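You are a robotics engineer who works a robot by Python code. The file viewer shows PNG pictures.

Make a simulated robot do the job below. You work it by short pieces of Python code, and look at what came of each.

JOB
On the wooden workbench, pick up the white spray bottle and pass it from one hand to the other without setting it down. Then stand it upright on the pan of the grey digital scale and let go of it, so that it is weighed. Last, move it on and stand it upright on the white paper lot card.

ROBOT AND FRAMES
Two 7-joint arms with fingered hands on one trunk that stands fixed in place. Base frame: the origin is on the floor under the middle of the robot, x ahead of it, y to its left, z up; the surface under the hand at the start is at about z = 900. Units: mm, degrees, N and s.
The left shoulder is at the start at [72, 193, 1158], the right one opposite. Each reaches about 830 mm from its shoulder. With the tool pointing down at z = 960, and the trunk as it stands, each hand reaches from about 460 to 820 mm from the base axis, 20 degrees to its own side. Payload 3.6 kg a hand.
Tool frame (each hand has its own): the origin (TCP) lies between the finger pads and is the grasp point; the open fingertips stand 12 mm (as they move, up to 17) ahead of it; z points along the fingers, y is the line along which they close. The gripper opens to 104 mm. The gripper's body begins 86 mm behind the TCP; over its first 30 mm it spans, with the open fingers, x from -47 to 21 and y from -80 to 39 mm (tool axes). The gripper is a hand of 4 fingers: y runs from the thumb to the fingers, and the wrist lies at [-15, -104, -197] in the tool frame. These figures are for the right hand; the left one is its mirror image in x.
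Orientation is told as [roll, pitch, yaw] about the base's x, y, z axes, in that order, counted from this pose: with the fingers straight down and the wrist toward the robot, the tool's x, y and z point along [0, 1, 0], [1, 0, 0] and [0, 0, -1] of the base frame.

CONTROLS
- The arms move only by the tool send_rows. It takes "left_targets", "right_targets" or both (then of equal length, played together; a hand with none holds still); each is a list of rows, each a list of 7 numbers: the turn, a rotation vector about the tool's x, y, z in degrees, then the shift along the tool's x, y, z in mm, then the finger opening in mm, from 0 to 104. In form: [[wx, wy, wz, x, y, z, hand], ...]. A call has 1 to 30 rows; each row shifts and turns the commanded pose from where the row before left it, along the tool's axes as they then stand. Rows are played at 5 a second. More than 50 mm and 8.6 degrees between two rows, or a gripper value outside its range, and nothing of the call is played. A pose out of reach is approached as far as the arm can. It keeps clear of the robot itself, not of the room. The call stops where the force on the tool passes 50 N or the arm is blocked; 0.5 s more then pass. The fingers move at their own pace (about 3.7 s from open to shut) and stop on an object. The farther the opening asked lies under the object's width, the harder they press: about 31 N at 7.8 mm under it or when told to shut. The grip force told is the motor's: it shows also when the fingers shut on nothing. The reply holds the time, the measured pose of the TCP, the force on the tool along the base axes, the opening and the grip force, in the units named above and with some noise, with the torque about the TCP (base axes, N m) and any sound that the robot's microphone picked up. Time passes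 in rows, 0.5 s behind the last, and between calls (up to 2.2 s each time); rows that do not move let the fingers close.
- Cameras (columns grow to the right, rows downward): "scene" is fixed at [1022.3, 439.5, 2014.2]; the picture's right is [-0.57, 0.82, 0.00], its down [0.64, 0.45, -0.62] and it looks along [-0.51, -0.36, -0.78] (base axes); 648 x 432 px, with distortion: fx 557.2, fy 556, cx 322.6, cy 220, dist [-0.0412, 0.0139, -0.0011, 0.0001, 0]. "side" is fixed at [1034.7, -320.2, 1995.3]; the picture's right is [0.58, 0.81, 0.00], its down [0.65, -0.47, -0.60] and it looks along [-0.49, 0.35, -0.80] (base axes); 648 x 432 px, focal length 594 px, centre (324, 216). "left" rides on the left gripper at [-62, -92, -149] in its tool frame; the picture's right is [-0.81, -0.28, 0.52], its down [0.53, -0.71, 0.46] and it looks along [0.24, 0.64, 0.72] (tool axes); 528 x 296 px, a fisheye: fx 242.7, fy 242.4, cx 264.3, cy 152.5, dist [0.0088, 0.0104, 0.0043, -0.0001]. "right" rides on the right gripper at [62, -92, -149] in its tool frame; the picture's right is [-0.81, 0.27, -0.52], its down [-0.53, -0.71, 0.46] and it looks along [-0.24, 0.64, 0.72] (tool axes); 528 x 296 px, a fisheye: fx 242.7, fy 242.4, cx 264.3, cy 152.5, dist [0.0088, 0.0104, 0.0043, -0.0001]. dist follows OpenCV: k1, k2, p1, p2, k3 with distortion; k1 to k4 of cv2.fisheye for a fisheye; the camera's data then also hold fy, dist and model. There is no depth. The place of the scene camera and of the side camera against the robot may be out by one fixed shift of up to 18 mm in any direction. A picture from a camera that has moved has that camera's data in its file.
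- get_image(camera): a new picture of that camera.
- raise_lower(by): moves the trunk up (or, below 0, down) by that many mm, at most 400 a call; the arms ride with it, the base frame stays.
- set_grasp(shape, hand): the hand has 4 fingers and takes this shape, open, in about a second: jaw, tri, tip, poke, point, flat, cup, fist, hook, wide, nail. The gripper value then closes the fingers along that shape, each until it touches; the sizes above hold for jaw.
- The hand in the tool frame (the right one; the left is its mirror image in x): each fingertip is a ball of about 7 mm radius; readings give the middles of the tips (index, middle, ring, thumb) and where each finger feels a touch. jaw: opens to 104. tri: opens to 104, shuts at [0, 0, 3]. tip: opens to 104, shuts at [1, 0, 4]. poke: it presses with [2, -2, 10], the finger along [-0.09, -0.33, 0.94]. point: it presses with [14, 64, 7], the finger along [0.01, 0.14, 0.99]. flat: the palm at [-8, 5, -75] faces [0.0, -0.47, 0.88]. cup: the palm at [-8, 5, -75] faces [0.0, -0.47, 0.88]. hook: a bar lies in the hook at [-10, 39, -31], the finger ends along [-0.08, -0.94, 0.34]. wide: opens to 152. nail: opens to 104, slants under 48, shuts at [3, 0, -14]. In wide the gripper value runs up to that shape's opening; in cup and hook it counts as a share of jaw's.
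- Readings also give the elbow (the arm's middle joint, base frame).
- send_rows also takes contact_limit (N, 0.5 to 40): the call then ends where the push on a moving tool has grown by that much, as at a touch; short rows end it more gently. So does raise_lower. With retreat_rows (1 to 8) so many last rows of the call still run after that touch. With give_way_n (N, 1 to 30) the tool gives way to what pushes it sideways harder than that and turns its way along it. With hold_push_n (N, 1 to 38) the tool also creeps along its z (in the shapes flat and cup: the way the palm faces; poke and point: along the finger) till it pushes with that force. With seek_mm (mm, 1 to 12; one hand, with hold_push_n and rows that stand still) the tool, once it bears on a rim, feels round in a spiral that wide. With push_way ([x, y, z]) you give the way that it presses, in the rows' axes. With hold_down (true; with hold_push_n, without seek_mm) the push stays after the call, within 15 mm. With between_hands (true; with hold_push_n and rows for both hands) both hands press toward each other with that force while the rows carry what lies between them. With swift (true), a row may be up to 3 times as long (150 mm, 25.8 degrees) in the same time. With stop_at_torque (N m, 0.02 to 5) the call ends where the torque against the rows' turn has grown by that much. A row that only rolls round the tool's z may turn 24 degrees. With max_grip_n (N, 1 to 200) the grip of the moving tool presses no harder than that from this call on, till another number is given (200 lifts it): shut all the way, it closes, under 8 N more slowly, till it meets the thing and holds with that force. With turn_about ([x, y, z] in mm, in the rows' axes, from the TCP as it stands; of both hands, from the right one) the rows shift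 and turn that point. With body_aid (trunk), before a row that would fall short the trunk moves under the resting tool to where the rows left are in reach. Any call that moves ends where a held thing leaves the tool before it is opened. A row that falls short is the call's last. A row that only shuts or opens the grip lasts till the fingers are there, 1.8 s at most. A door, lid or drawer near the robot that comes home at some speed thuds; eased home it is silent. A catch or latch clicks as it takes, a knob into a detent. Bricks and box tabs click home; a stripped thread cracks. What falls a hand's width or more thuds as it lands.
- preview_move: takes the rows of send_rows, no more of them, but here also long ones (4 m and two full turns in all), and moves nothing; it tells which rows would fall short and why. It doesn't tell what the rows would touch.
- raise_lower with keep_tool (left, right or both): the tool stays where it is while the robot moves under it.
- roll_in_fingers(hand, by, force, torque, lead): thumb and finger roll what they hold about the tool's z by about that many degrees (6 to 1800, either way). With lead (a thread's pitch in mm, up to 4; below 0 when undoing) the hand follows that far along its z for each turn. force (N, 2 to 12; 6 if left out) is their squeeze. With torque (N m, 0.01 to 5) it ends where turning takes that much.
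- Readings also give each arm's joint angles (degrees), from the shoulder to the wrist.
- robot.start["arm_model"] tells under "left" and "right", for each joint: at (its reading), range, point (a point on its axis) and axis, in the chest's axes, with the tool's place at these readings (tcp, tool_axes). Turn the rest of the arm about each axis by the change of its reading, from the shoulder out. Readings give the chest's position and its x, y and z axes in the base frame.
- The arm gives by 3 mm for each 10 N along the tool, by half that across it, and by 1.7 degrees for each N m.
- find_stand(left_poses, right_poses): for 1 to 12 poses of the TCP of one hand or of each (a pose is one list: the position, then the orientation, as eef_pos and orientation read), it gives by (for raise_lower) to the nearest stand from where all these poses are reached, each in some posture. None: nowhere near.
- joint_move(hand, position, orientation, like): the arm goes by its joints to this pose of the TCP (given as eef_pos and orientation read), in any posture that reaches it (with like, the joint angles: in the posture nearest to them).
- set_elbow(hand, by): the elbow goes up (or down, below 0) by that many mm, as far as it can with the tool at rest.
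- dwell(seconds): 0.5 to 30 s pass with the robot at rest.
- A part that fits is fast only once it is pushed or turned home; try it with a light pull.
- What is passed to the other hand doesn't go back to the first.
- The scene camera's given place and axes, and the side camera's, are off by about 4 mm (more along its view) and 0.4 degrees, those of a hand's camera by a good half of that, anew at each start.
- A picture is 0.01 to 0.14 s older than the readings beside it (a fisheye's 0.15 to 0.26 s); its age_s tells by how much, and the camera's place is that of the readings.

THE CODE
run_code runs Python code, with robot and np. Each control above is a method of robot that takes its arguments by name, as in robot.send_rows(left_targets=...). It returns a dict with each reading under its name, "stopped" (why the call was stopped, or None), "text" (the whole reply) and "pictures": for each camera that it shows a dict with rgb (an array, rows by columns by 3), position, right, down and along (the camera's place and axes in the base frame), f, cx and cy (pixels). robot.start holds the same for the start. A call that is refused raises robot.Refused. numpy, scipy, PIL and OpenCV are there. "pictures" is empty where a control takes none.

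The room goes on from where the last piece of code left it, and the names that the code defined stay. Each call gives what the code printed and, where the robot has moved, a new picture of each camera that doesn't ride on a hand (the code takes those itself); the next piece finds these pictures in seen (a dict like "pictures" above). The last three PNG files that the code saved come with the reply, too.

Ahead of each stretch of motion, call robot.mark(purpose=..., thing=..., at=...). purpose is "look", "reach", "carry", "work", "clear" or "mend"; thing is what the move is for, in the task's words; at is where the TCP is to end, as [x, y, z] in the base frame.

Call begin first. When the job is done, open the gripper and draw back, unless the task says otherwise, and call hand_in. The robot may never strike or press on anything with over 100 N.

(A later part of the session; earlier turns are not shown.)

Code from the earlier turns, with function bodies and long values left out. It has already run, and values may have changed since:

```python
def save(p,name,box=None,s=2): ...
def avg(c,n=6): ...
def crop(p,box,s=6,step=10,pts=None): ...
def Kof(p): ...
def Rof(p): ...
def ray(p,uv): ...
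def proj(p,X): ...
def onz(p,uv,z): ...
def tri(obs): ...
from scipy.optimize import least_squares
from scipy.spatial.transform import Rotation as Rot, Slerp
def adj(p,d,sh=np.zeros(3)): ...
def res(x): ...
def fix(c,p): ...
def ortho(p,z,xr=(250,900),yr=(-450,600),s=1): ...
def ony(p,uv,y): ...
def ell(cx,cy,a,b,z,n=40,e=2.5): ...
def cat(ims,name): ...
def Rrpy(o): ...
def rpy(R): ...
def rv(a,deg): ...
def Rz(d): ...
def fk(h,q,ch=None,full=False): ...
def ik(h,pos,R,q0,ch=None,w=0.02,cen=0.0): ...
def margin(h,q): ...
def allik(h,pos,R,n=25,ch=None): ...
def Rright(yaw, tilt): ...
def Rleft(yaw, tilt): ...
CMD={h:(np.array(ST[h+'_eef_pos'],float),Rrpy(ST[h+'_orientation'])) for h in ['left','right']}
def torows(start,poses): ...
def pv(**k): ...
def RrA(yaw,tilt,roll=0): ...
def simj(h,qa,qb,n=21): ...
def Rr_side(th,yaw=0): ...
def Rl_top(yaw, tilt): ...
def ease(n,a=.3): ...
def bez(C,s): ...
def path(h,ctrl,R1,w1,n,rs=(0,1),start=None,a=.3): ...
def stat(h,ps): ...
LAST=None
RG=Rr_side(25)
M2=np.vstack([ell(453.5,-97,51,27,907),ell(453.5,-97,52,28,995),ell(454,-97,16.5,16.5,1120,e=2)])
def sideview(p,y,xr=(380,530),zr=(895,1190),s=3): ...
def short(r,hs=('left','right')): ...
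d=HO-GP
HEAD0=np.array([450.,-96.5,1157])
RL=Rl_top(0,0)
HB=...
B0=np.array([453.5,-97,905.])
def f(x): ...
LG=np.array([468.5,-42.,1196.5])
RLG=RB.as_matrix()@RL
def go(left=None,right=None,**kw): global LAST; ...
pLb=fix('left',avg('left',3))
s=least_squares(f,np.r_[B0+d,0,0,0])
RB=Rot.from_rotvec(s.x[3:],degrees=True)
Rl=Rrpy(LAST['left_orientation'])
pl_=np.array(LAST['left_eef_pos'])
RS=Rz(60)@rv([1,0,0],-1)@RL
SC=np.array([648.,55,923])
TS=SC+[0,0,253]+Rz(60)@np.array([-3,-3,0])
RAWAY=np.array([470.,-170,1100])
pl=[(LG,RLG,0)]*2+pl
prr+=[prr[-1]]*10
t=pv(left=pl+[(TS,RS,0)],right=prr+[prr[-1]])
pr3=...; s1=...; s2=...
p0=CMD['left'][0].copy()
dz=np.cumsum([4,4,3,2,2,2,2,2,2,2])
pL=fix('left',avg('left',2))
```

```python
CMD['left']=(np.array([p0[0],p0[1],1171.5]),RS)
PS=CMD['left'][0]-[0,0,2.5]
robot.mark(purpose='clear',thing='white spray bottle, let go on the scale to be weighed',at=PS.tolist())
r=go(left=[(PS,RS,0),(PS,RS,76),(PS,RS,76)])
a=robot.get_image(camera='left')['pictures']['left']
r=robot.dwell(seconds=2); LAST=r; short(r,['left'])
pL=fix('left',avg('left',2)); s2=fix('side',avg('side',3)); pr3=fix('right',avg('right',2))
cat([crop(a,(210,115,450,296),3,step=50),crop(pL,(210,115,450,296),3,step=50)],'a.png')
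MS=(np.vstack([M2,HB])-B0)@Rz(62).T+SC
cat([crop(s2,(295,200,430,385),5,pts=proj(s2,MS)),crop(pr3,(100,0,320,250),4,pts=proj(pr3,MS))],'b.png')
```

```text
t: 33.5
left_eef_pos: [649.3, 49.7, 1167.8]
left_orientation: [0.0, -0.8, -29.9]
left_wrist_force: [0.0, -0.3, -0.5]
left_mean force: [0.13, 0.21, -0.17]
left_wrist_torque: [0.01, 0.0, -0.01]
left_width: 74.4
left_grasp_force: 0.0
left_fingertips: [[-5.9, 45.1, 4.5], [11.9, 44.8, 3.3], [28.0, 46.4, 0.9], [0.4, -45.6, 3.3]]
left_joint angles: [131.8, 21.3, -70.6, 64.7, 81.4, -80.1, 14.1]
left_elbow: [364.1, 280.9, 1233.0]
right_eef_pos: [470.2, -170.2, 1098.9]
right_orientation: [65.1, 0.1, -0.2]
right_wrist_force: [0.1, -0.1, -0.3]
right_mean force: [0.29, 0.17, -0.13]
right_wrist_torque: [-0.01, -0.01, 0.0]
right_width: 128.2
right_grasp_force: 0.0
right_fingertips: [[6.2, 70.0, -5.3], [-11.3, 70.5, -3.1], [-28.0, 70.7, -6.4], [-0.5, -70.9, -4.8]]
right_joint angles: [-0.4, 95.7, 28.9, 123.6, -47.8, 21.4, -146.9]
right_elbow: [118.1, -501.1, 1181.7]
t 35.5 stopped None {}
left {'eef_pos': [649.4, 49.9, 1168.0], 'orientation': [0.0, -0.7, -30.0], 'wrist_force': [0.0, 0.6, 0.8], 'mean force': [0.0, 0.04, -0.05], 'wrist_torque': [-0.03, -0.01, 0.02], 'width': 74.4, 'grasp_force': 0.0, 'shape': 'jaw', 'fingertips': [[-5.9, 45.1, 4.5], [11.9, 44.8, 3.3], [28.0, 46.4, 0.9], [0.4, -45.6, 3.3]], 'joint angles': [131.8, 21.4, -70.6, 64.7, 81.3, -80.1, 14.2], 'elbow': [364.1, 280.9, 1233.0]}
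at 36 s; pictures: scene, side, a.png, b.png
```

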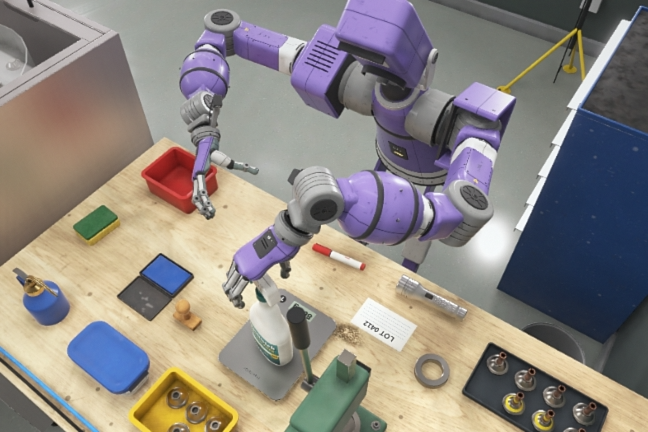

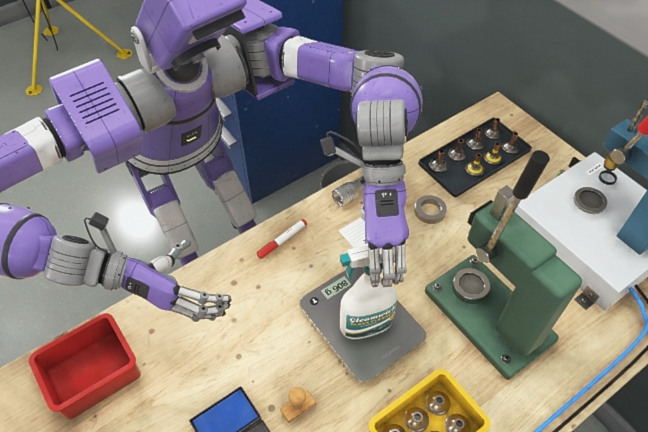

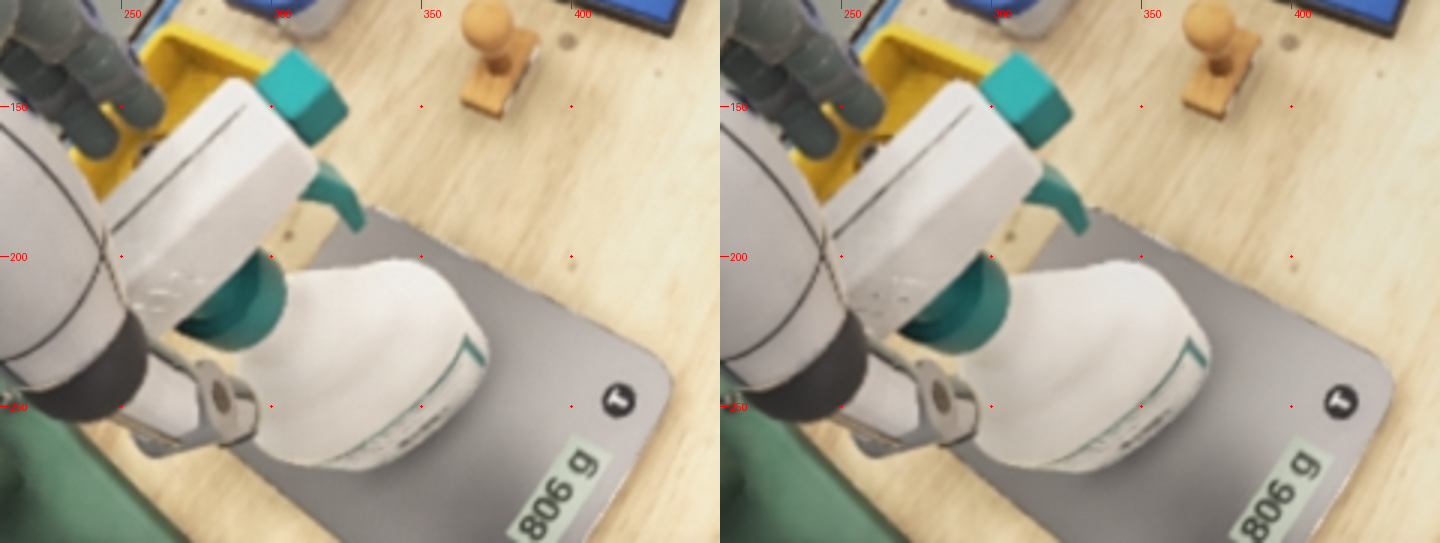

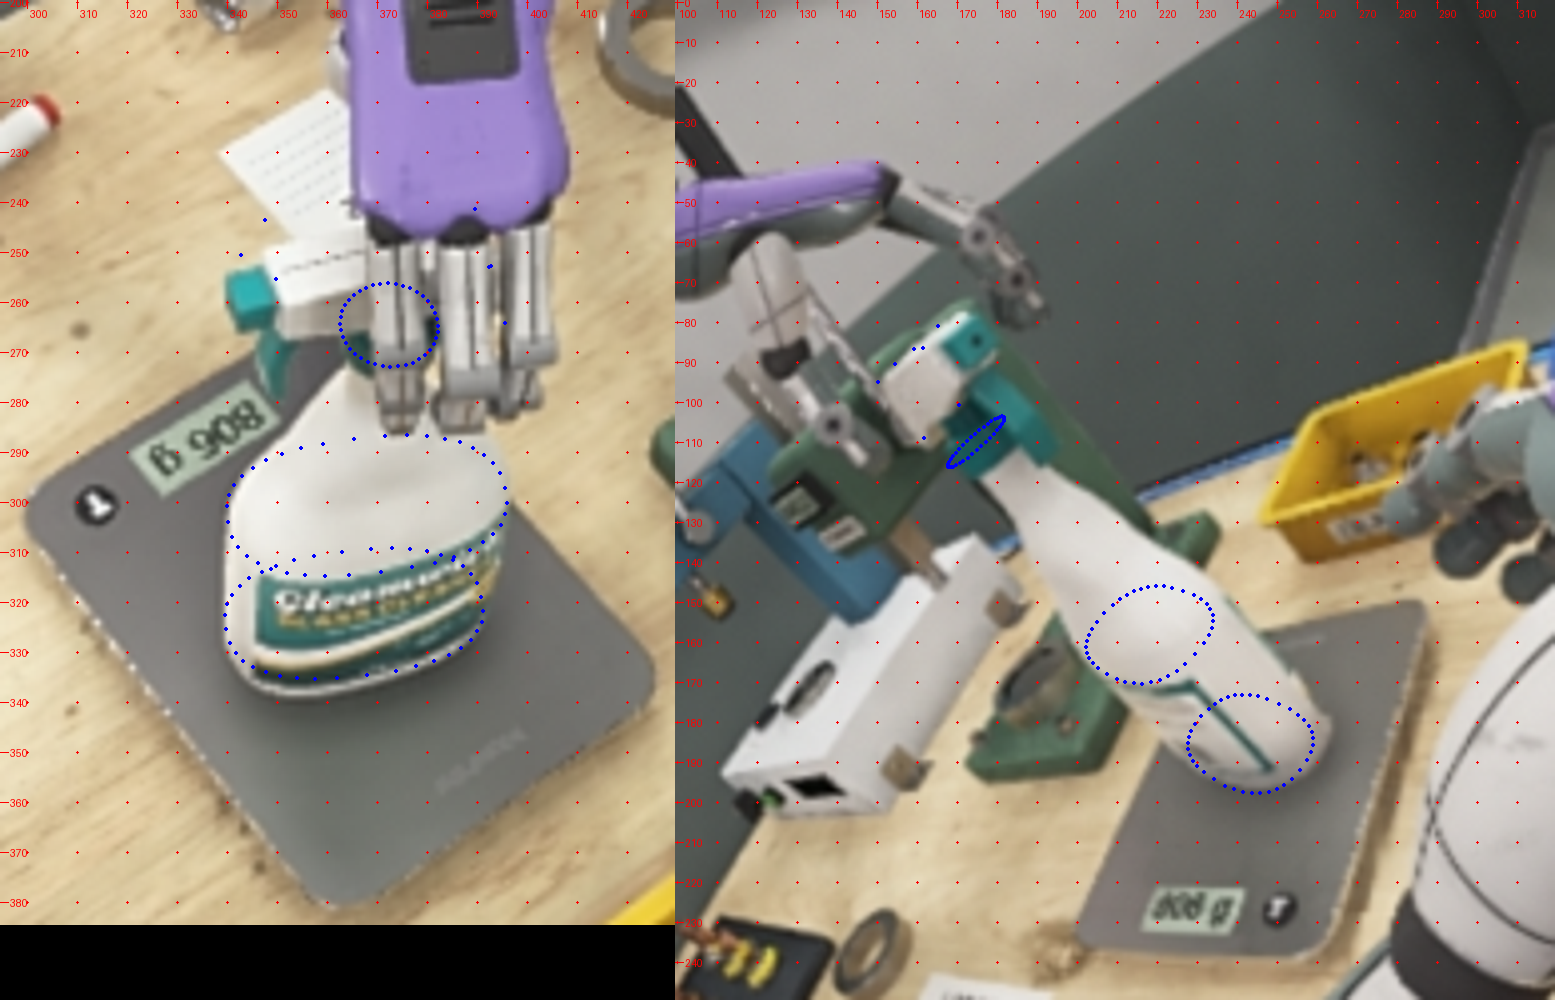

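```python
s1=fix('scene',avg('scene',3))
crop(pL,(230,120,390,280),6).save('a.png')
cat([crop(s1,(235,250,310,375),7),crop(s2,(330,235,405,345),7)],'b.png')
```

```text
at 36 s; pictures: a.png, b.png
```

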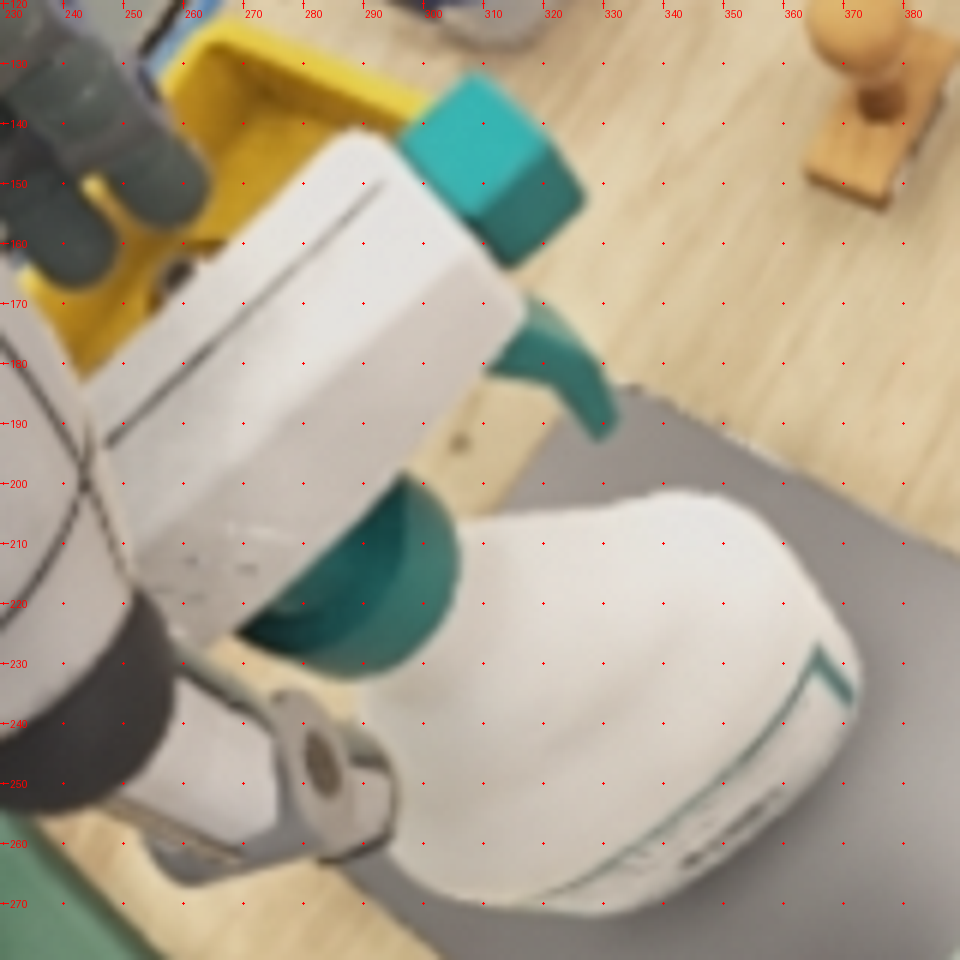

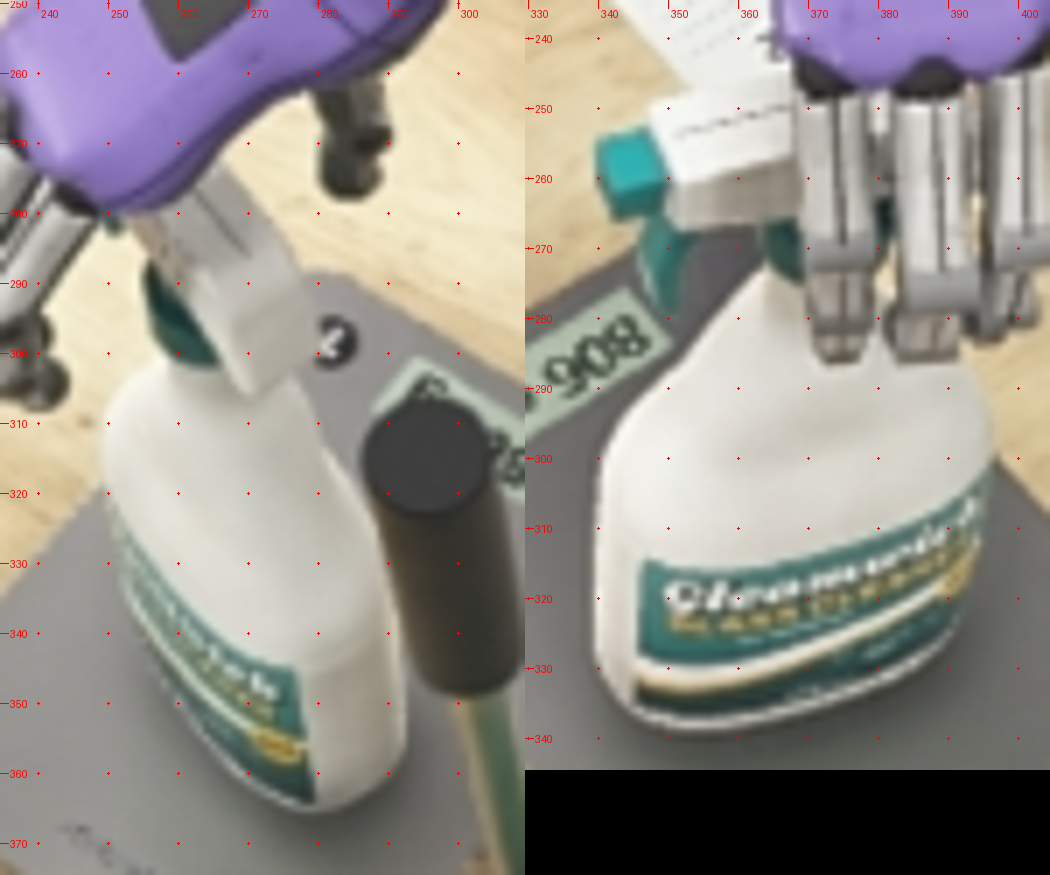

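```python
MOD=[(HB[0],pL,(288,140.5)),(HB[1],pL,(306.5,162)),(HB[6],pL,(308,143.5)),(HB[6],s2,(344,257.3)),(HB[0],s2,(350,261)),(HB[1],s2,(347,249)),
([490.7,-110.1,1134.2],s1,(270.5,307)),([492.3,-86.3,1135.3],s1,(281,299)),
([498.6,-116,988.8],s1,(276.8,345)),([498.1,-115.5,917.8],s1,(279.5,364.5)),([408.4,-116,988.8],s2,(346.5,314.3)),([408.9,-115.5,917.8],s2,(345,335))]
def f4(x): return f(np.r_[x[:3],0,0,x[3]])
s=least_squares(f4,np.r_[SC,70]); print(s.x,s.fun)
BS=s.x[:3].copy(); YAW=s.x[3]
print('grip',Rz(YAW)@(HEAD0-B0)+BS, 'tcp',LAST['left_eef_pos'])
a_,b_=onz(pL,(293,150),BS[2]+267),onz(pL,(247,193.7),BS[2]+264.5); print(a_,b_,np.degrees(np.arctan2(*(b_-a_)[1::-1])))
RS2=Rz(YAW-1)@RL; RC=Rz(83)@RL
CARD=np.array([464.2,215.7,905.2])
print(pv(left=[(PS,RS2,0),(PS+[0,0,35],RS2,0),(CARD+[0,0,290],RC,0),(CARD+[0,0,245],RC,0),(CARD+[0,0,330],RC,70),([470,290,1260],RC,70)]))
```

```text
[647.3  53.3 921.5  72.9] [-0.2  1.2 -0.3  0.3  0.3  0.5 -1.2 -1.1  1.  -1.1 -0.9 -0.4 -0.2 -1.7
  0.8 -0.7 -1.1  2.1 -1.4 -2.4  0.9  4.1  1.5  0.1]
grip [ 645.7   50.1 1173.5] tcp [649.4, 49.9, 1168.0]
[ 638.5   13.2 1188.5] [ 652.3   55.6 1186. ] 71.91141597514
every row is in reach
left fingertips at the last pose, as now bent (base frame): [[514.0, 279.0, 1255.0], [516.0, 296.0, 1255.0], [519.0, 313.0, 1257.0], [424.0, 296.0, 1256.0]]
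at 36 s; pictures: scene, side
```

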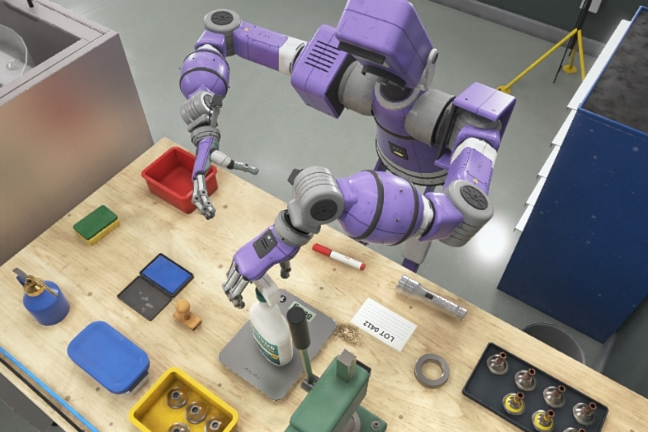

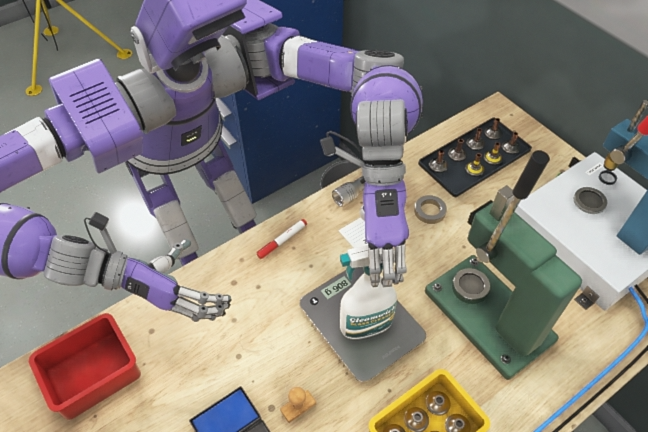

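```python
RS2=Rz(71)@rv([1,0,0],-.5)@RL; PS2=PS+[0,0,1.5]
robot.mark(purpose='reach',thing='white spray bottle on the scale',at=PS2.tolist())
r=go(left=path('left',[PS2],RS2,0,4)+[(PS2,RS2,0)]*8)
pL=fix('left',avg('left',2)); pr3=fix('right',avg('right',2))
cat([crop(pL,(210,115,450,296),4,step=50),crop(pr3,(100,20,260,200),4,step=50)],'a.png')
```

```text
t: 38.4
left_eef_pos: [650.0, 51.6, 1168.4]
left_orientation: [0.0, -0.5, -18.9]
left_wrist_force: [-0.1, -0.3, -0.9]
left_mean force: [-0.03, 0.04, 0.19]
left_wrist_torque: [0.03, 0.01, -0.05]
left_width: 18.9
left_grasp_force: 31.0
left_fingertips: [[-4.8, 11.7, 3.6], [11.0, 10.9, 3.3], [26.9, 10.9, -0.1], [-0.4, -22.4, 2.5]]
left_touch: [[-4.8, 7.3, 4.3], [10.9, 7.4, 2.6], [26.3, 4.8, 0.6], [-0.4, -17.0, 2.4]]
left_joint angles: [133.1, 20.8, -72.8, 67.1, 76.1, -82.3, 27.4]
left_elbow: [362.4, 274.3, 1237.4]
right_eef_pos: [470.8, -169.8, 1099.1]
right_orientation: [65.1, 0.1, -0.2]
right_wrist_force: [0.2, 0.1, -0.4]
right_mean force: [-0.2, -0.02, -0.19]
right_wrist_torque: [-0.03, -0.01, -0.02]
right_width: 128.2
right_grasp_force: 0.0
right_fingertips: [[6.2, 70.0, -5.3], [-11.3, 70.5, -3.1], [-28.0, 70.7, -6.4], [-0.5, -70.9, -4.8]]
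right_joint angles: [-0.4, 95.7, 28.9, 123.6, -47.8, 21.4, -146.8]
right_elbow: [118.1, -501.1, 1181.7]
at 38 s; pictures: scene, side, a.png
```

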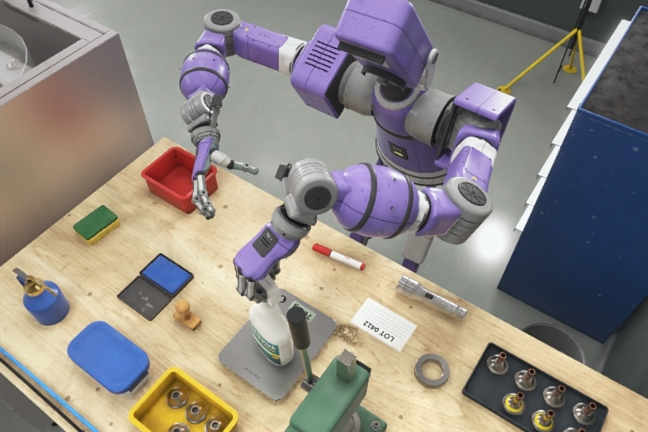

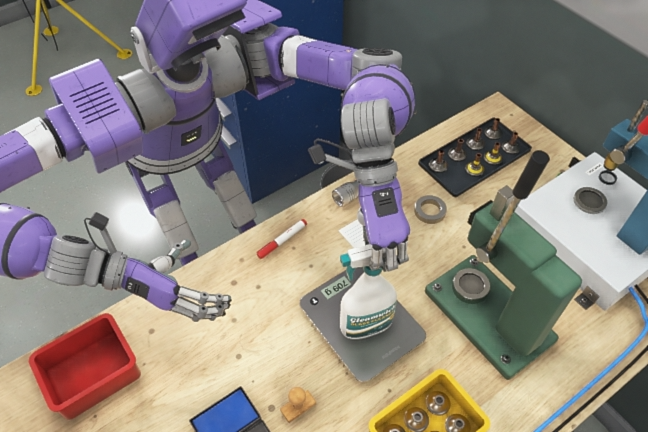

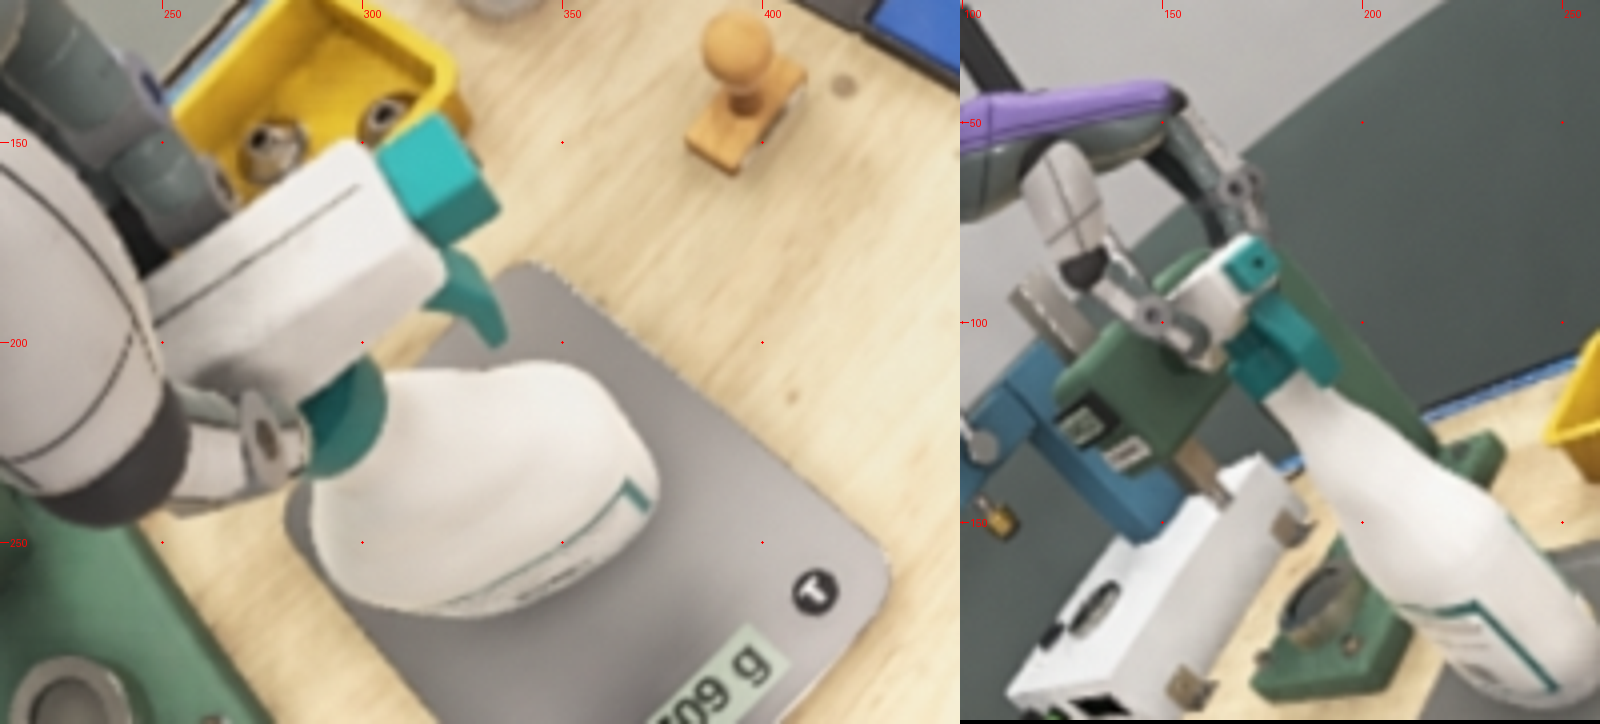

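```python
RC=Rz(83)@rv([1,0,0],-.5)@RL
TC=CARD+[3,-2,249.5]
pl=path('left',[PS2+[0,0,65],TC+[10,-10,70],TC+[0,0,13]],RC,0,17,rs=(.1,.95))
print(stat('left',pl)); print(np.array([p[0] for p in pl]))
robot.mark(purpose='carry',thing='white spray bottle, to the white paper lot card',at=TC.tolist())
r=go(left=pl)
s1=fix('scene',avg('scene',3)); s2=fix('side',avg('side',3)); pL=fix('left',avg('left',3)); pr3=fix('right',avg('right',3))
MS=(np.vstack([M2,HB])-B0)@Rz(85).T+CARD+[0,0,13]
cat([crop(s1,(335,205,440,365),5,pts=proj(s1,MS)),crop(s2,(325,110,430,265),5,pts=proj(s2,MS))],'a.png')
cat([crop(pL,(210,115,420,296),4,step=50,pts=proj(pL,MS)),crop(pr3,(0,90,200,290),4,step=50,pts=proj(pr3,MS))],'b.png')
```

```text
(17, np.float64(1.1), np.float64(20.8))
[[ 649.    51.  1173.7]
 [ 646.9   52.9 1182.5]
 [ 639.9   59.1 1193.4]
 [ 628.    69.7 1202.5]
 [ 613.5   82.6 1208.8]
 [ 598.2   96.2 1212.6]
 [ 582.7  110.  1214.5]
 [ 567.1  123.9 1215. ]
 [ 551.6  137.8 1214.2]
 [ 536.1  151.6 1212.1]
 [ 520.8  165.3 1208.8]
 [ 505.7  178.8 1203.8]
 [ 491.4  191.7 1197. ]
 [ 479.4  202.5 1188.3]
 [ 471.4  209.8 1178.7]
 [ 467.9  213.  1170.7]
 [ 467.2  213.7 1167.7]]
t: 42.3
left_eef_pos: [467.9, 213.7, 1166.3]
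left_orientation: [0.2, -0.4, -6.8]
left_wrist_force: [0.4, 0.0, -7.9]
left_wrist_torque: [0.02, -0.04, -0.02]
left_width: 12.3
left_grasp_force: 31.2
left_fingertips: [[-5.7, 11.6, 4.4], [9.7, 10.6, 4.8], [28.2, 9.8, 0.1], [-1.5, -21.3, 2.8]]
left_touch: [[-7.2, 7.3, 4.1], [9.1, 7.2, 4.5], [27.1, 5.8, -0.3], [0.0, -18.0, 3.2]]
left_joint angles: [133.5, 61.1, -64.8, 117.9, 85.1, -96.2, 48.6]
left_elbow: [239.9, 451.7, 1211.6]
right_eef_pos: [471.5, -170.2, 1100.1]
right_orientation: [65.1, 0.1, -0.2]
right_wrist_force: [-0.5, 0.6, -0.1]
right_wrist_torque: [-0.03, 0.02, 0.0]
right_width: 128.2
right_grasp_force: 0.1
right_fingertips: [[6.2, 70.0, -5.3], [-11.3, 70.5, -3.1], [-28.0, 70.7, -6.4], [-0.5, -70.9, -4.8]]
right_joint angles: [-0.4, 95.7, 28.9, 123.6, -47.8, 21.4, -146.9]
right_elbow: [118.1, -501.1, 1181.7]
at 42 s; pictures: scene, side, a.png, b.png
```

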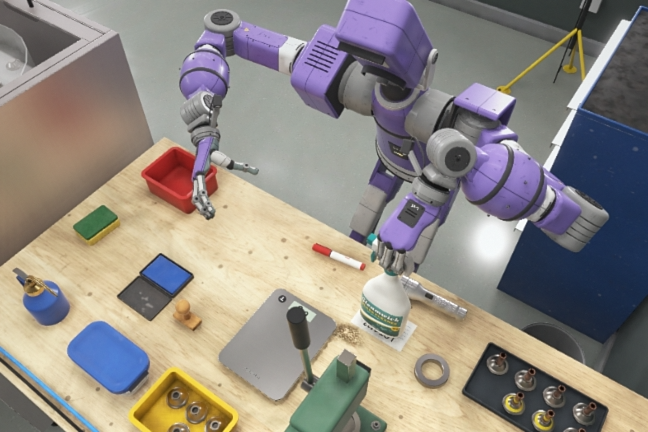

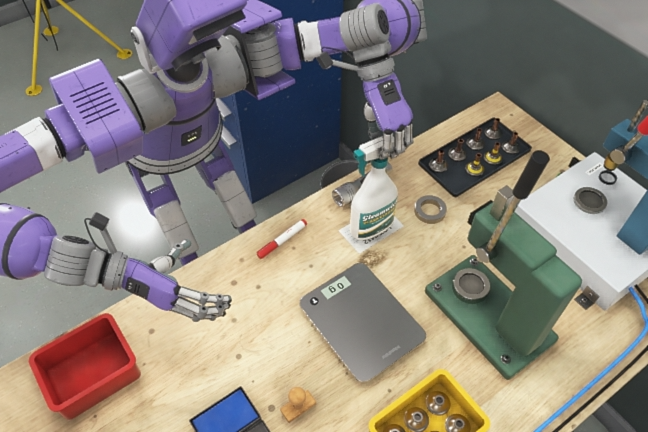

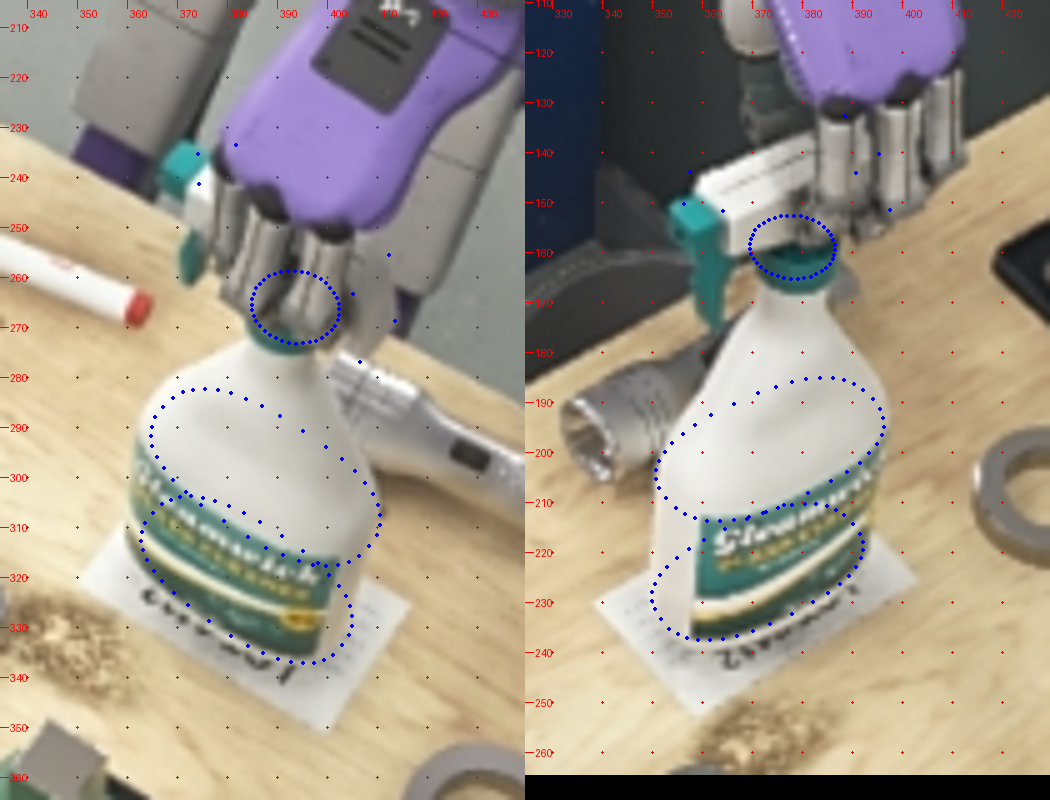

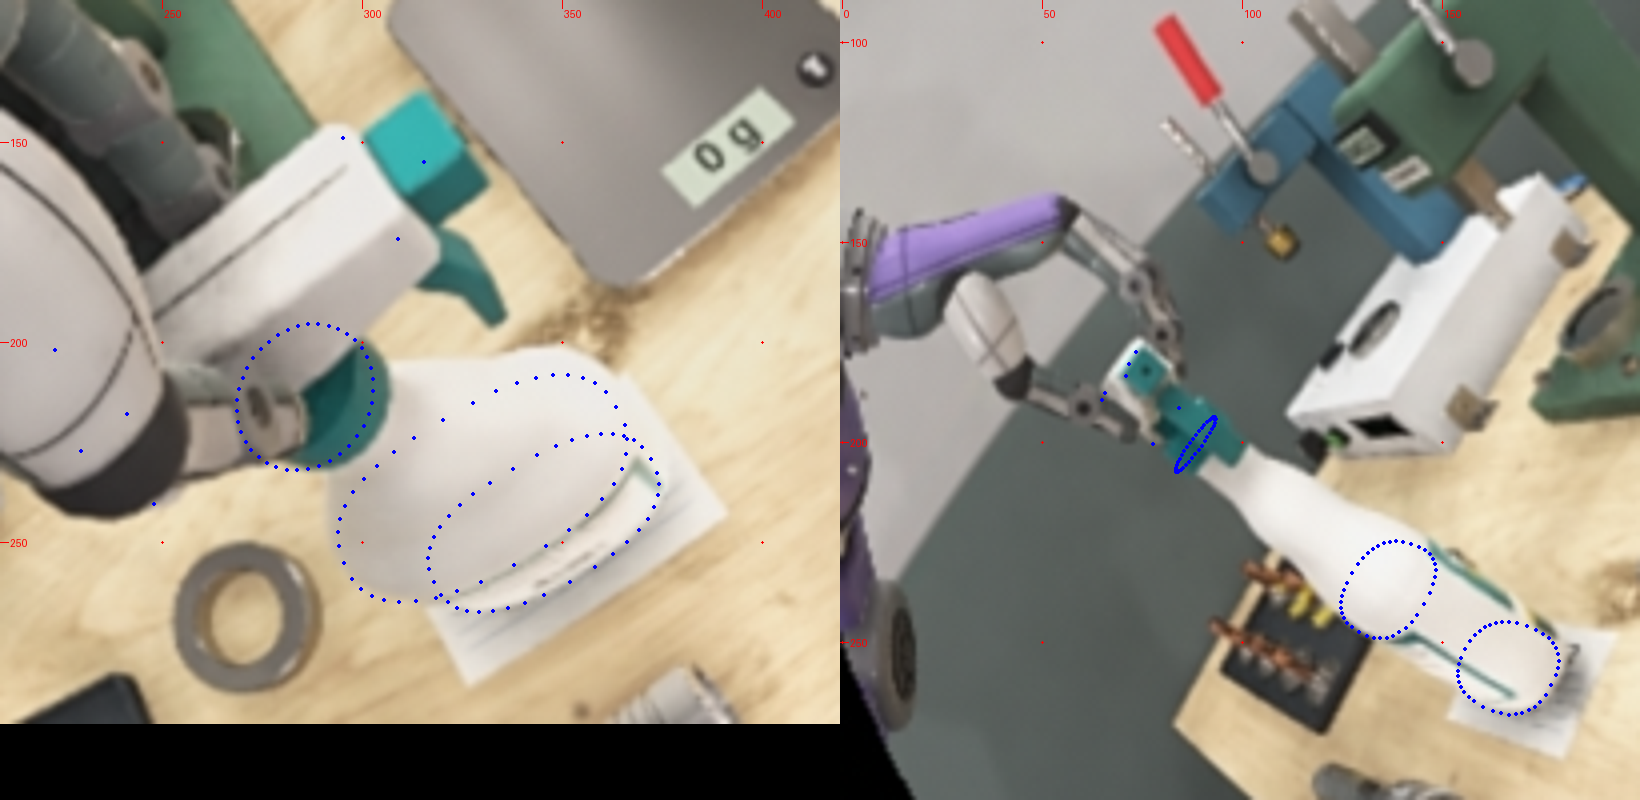

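```python
p0=CMD['left'][0].copy(); RC2=Rz(-1.5)@RC
dz=np.cumsum([4,4,3,2,2,2,2,2,2]); off=np.array([-2,2,0.])
r=go(left=[(p0+off*min(1,(i+1)/2)-[0,0,k],Rz(-1.5*min(1,(i+1)/2))@RC,0) for i,k in enumerate(dz)],contact_limit=6.5)
```

```text
t: 44.1
left_eef_pos: [465.4, 215.5, 1154.2]
left_orientation: [0.1, -0.4, -8.5]
left_wrist_force: [-0.3, 0.2, -5.5]
left_wrist_torque: [-0.01, -0.01, 0.02]
left_width: 12.6
left_grasp_force: 31.2
left_fingertips: [[-5.7, 11.6, 4.4], [9.7, 10.6, 4.8], [28.2, 9.8, 0.1], [-1.5, -21.3, 2.8]]
left_touch: [[-6.8, 7.7, 4.2], [9.2, 7.3, 3.1], [26.7, 4.7, 0.9], [-0.1, -17.7, 3.3]]
left_joint angles: [133.0, 63.3, -66.5, 119.6, 85.4, -93.1, 47.2]
left_elbow: [228.8, 459.0, 1208.5]
right_eef_pos: [471.0, -170.4, 1100.1]
right_orientation: [65.1, 0.1, -0.2]
right_wrist_force: [-0.7, 0.9, -0.9]
right_wrist_torque: [0.02, 0.0, -0.03]
right_width: 128.2
right_grasp_force: 0.1
right_fingertips: [[6.2, 70.0, -5.3], [-11.3, 70.5, -3.1], [-28.0, 70.7, -6.4], [-0.5, -70.9, -4.8]]
right_joint angles: [-0.3, 95.7, 28.9, 123.6, -47.9, 21.4, -146.7]
right_elbow: [118.1, -501.1, 1181.7]
stopped in row 7 (left hand): the force on the tool changed by as much as was asked; the commanded pose now lies on the row's line, as far along as the tool got
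at 44 s; pictures: scene, side
```

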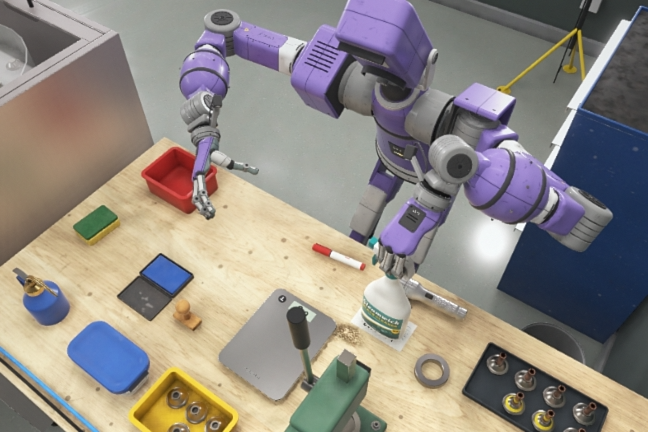

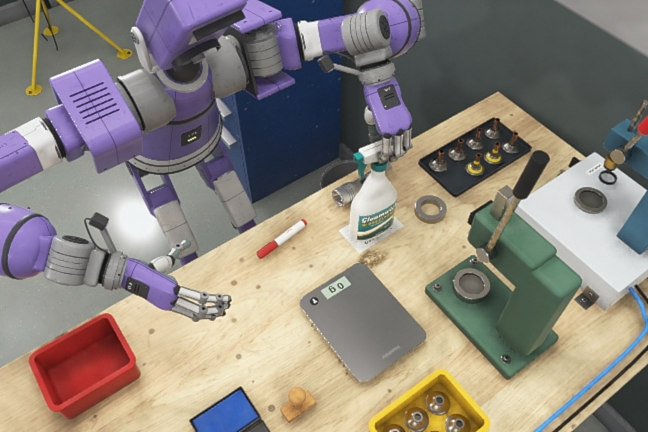

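```python
CMD['left']=(np.array([p0[0]-2,p0[1]+2,1155.]),RC2)
PC=CMD['left'][0]-[0,0,3.2]; END=np.array([475.,290,1280])
up=path('left',[PC+[0,0,70],PC+[0,10,110],END],RC2,90,9,start=(PC,RC2))
t=pv(left=[(PC,RC2,0)]+up); print(t.split('\n')[0])
r=go(left=[(PC,RC2,0)]*2)
robot.mark(purpose='clear',thing='white spray bottle, left standing on the lot card',at=END.tolist())
r=go(left=[(PC,RC2,62)])
if t.startswith('every row') and 'left_touch' not in r and r['left_width']>52:
    r=go(left=up)
s1=fix('scene',avg('scene',4)); s2=fix('side',avg('side',4)); pL=fix('left',avg('left',3)); pr3=fix('right',avg('right',3))
MS=(np.vstack([M2[:40],HB])-B0)@Rz(90).T+CARD
MS=np.vstack([MS,[[425.8,151.6,905.3],[425.7,279.6,905.1],[502.9,279.5,905.2],[502.2,152.2,905.2]]])
cat([crop(s1,(335,215,440,365),5,pts=proj(s1,MS)),crop(s2,(325,115,430,265),5,pts=proj(s2,MS))],'a.png')
cat([crop(pL,(280,115,490,296),4,step=50,pts=proj(pL,MS)),crop(pr3,(40,130,220,296),4,step=50,pts=proj(pr3,MS))],'b.png')
```

```text
every row is in reach
t: 44.7
left_eef_pos: [464.5, 215.5, 1153.1]
left_orientation: [0.0, -0.6, -8.5]
left_wrist_force: [0.1, -0.9, 1.6]
left_wrist_torque: [0.05, 0.01, -0.05]
left_width: 12.4
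left_grasp_force: 30.6
left_fingertips: [[-5.7, 11.6, 4.4], [12.8, 11.4, 2.8], [28.2, 9.8, 0.1], [-0.5, -20.8, 3.3]]
left_touch: [[-5.9, 7.8, 3.8], [11.6, 6.6, 3.4], [27.2, 5.1, 0.1], [-0.3, -18.3, 2.7]]
left_joint angles: [132.8, 63.5, -66.4, 119.8, 85.3, -92.9, 47.3]
left_elbow: [227.0, 459.6, 1207.1]
right_eef_pos: [470.9, -170.3, 1099.5]
right_orientation: [65.1, 0.0, -0.2]
right_wrist_force: [0.8, 0.4, 0.6]
right_wrist_torque: [0.03, -0.01, 0.0]
right_width: 128.2
right_grasp_force: 0.0
right_fingertips: [[6.2, 70.0, -5.3], [-11.3, 70.5, -3.1], [-28.0, 70.7, -6.4], [-0.5, -70.9, -4.8]]
right_joint angles: [-0.3, 95.7, 28.9, 123.6, -47.9, 21.4, -146.8]
right_elbow: [118.1, -501.1, 1181.7]
t: 47.1
left_eef_pos: [464.9, 215.7, 1153.5]
left_orientation: [0.0, -0.5, -8.4]
left_wrist_force: [0.2, 0.1, 0.0]
left_mean force: [0.12, -0.57, -0.85]
left_wrist_torque: [-0.01, 0.0, 0.02]
left_width: 60.4
left_grasp_force: 0.1
left_fingertips: [[-5.8, 37.1, 4.4], [11.6, 38.7, 3.5], [28.1, 38.0, -0.4], [-0.6, -39.0, 3.4]]
left_joint angles: [132.8, 63.4, -66.3, 119.7, 85.4, -93.1, 47.2]
left_elbow: [229.5, 462.3, 1205.1]
right_eef_pos: [471.1, -170.0, 1099.4]
right_orientation: [65.1, 0.1, -0.2]
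right_wrist_force: [0.1, -0.5, 0.3]
right_mean force: [-0.12, 0.06, 0.23]
right_wrist_torque: [0.0, -0.01, -0.02]
right_width: 128.2
right_grasp_force: 0.0
right_fingertips: [[6.2, 70.0, -5.3], [-11.3, 70.5, -3.1], [-28.0, 70.7, -6.4], [-0.5, -70.9, -4.8]]
right_joint angles: [-0.3, 95.7, 28.9, 123.6, -47.9, 21.4, -146.7]
right_elbow: [118.1, -501.1, 1181.7]
t: 49.3
left_eef_pos: [474.7, 291.4, 1278.6]
left_orientation: [-0.1, -0.5, -8.5]
left_wrist_force: [-0.2, 0.1, 0.6]
left_wrist_torque: [-0.02, 0.01, 0.03]
left_width: 88.9
left_grasp_force: 0.1
left_fingertips: [[-5.5, 52.4, 4.7], [10.7, 52.4, 3.6], [28.2, 52.0, 0.2], [0.3, -52.8, 2.8]]
left_joint angles: [145.8, 58.2, -62.0, 93.1, 89.9, -106.4, 27.4]
left_elbow: [230.8, 443.0, 1252.2]
right_eef_pos: [471.1, -170.0, 1099.5]
right_orientation: [65.1, 0.1, -0.2]
right_wrist_force: [-1.0, 0.6, -0.2]
right_wrist_torque: [0.01, -0.03, -0.01]
right_width: 128.2
right_grasp_force: 0.0
right_fingertips: [[6.2, 70.0, -5.3], [-11.3, 70.5, -3.1], [-28.0, 70.7, -6.4], [-0.5, -70.9, -4.8]]
right_joint angles: [-0.1, 95.7, 28.9, 123.6, -48.0, 21.6, -146.5]
right_elbow: [117.8, -502.5, 1182.2]
at 49 s; pictures: scene, side, a.png, b.png
```

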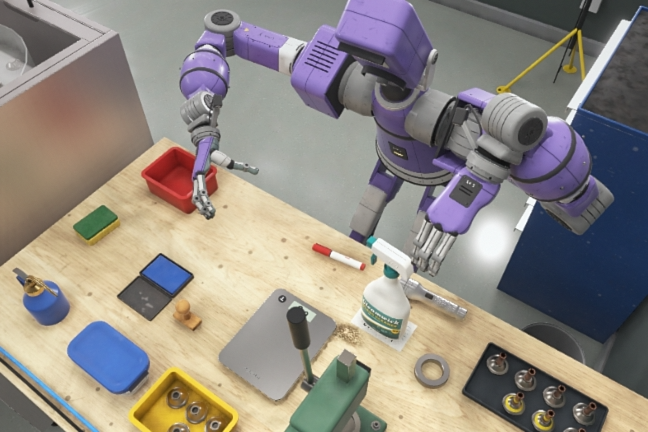

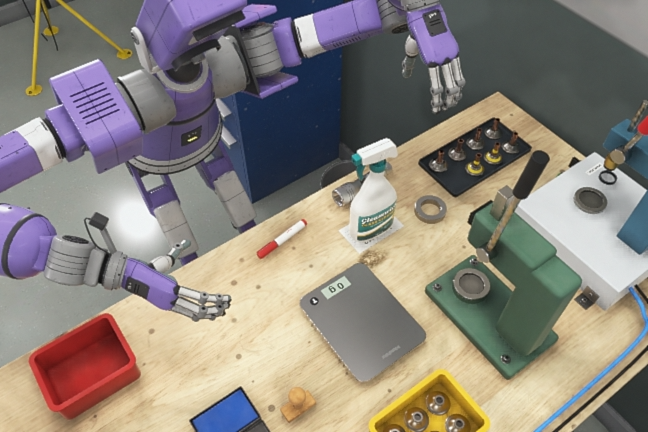

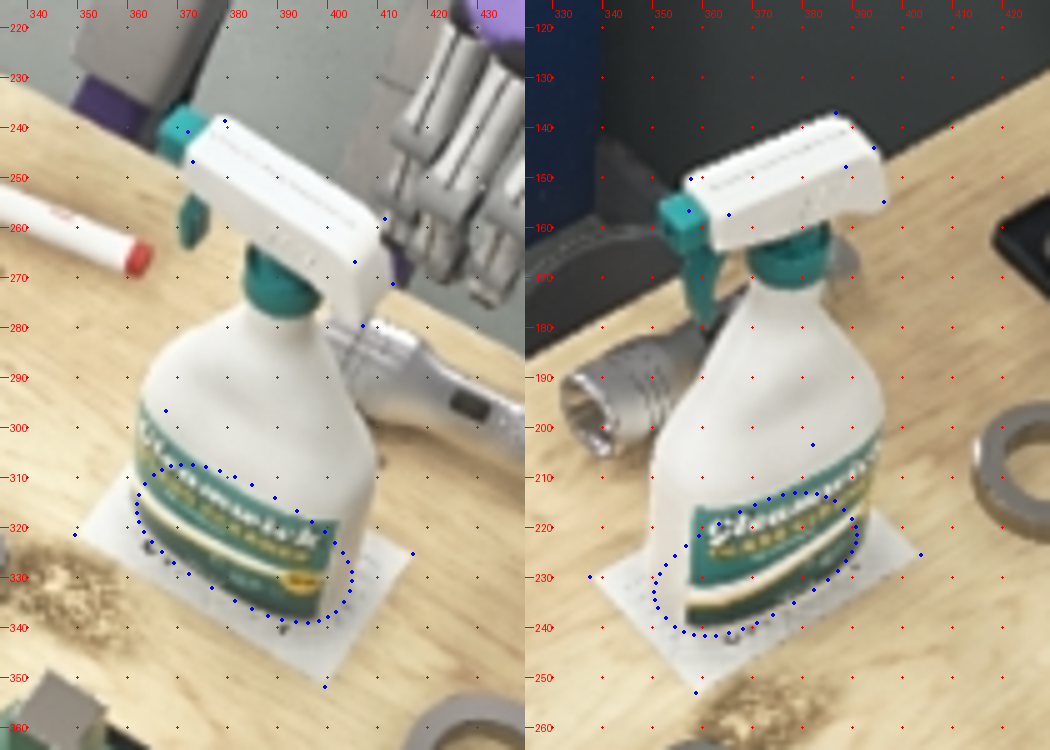

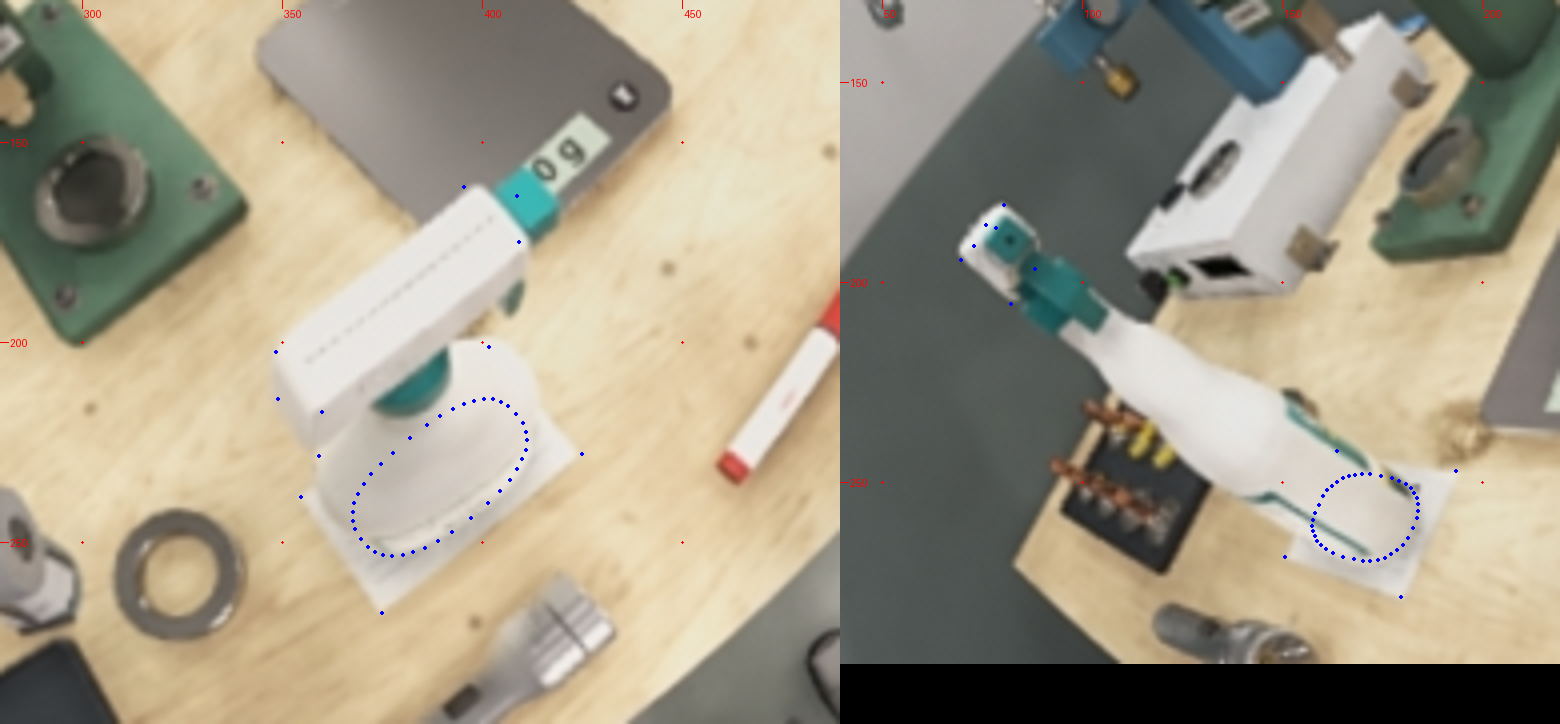

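Request:
hand_in()

```text
Handed in.
```

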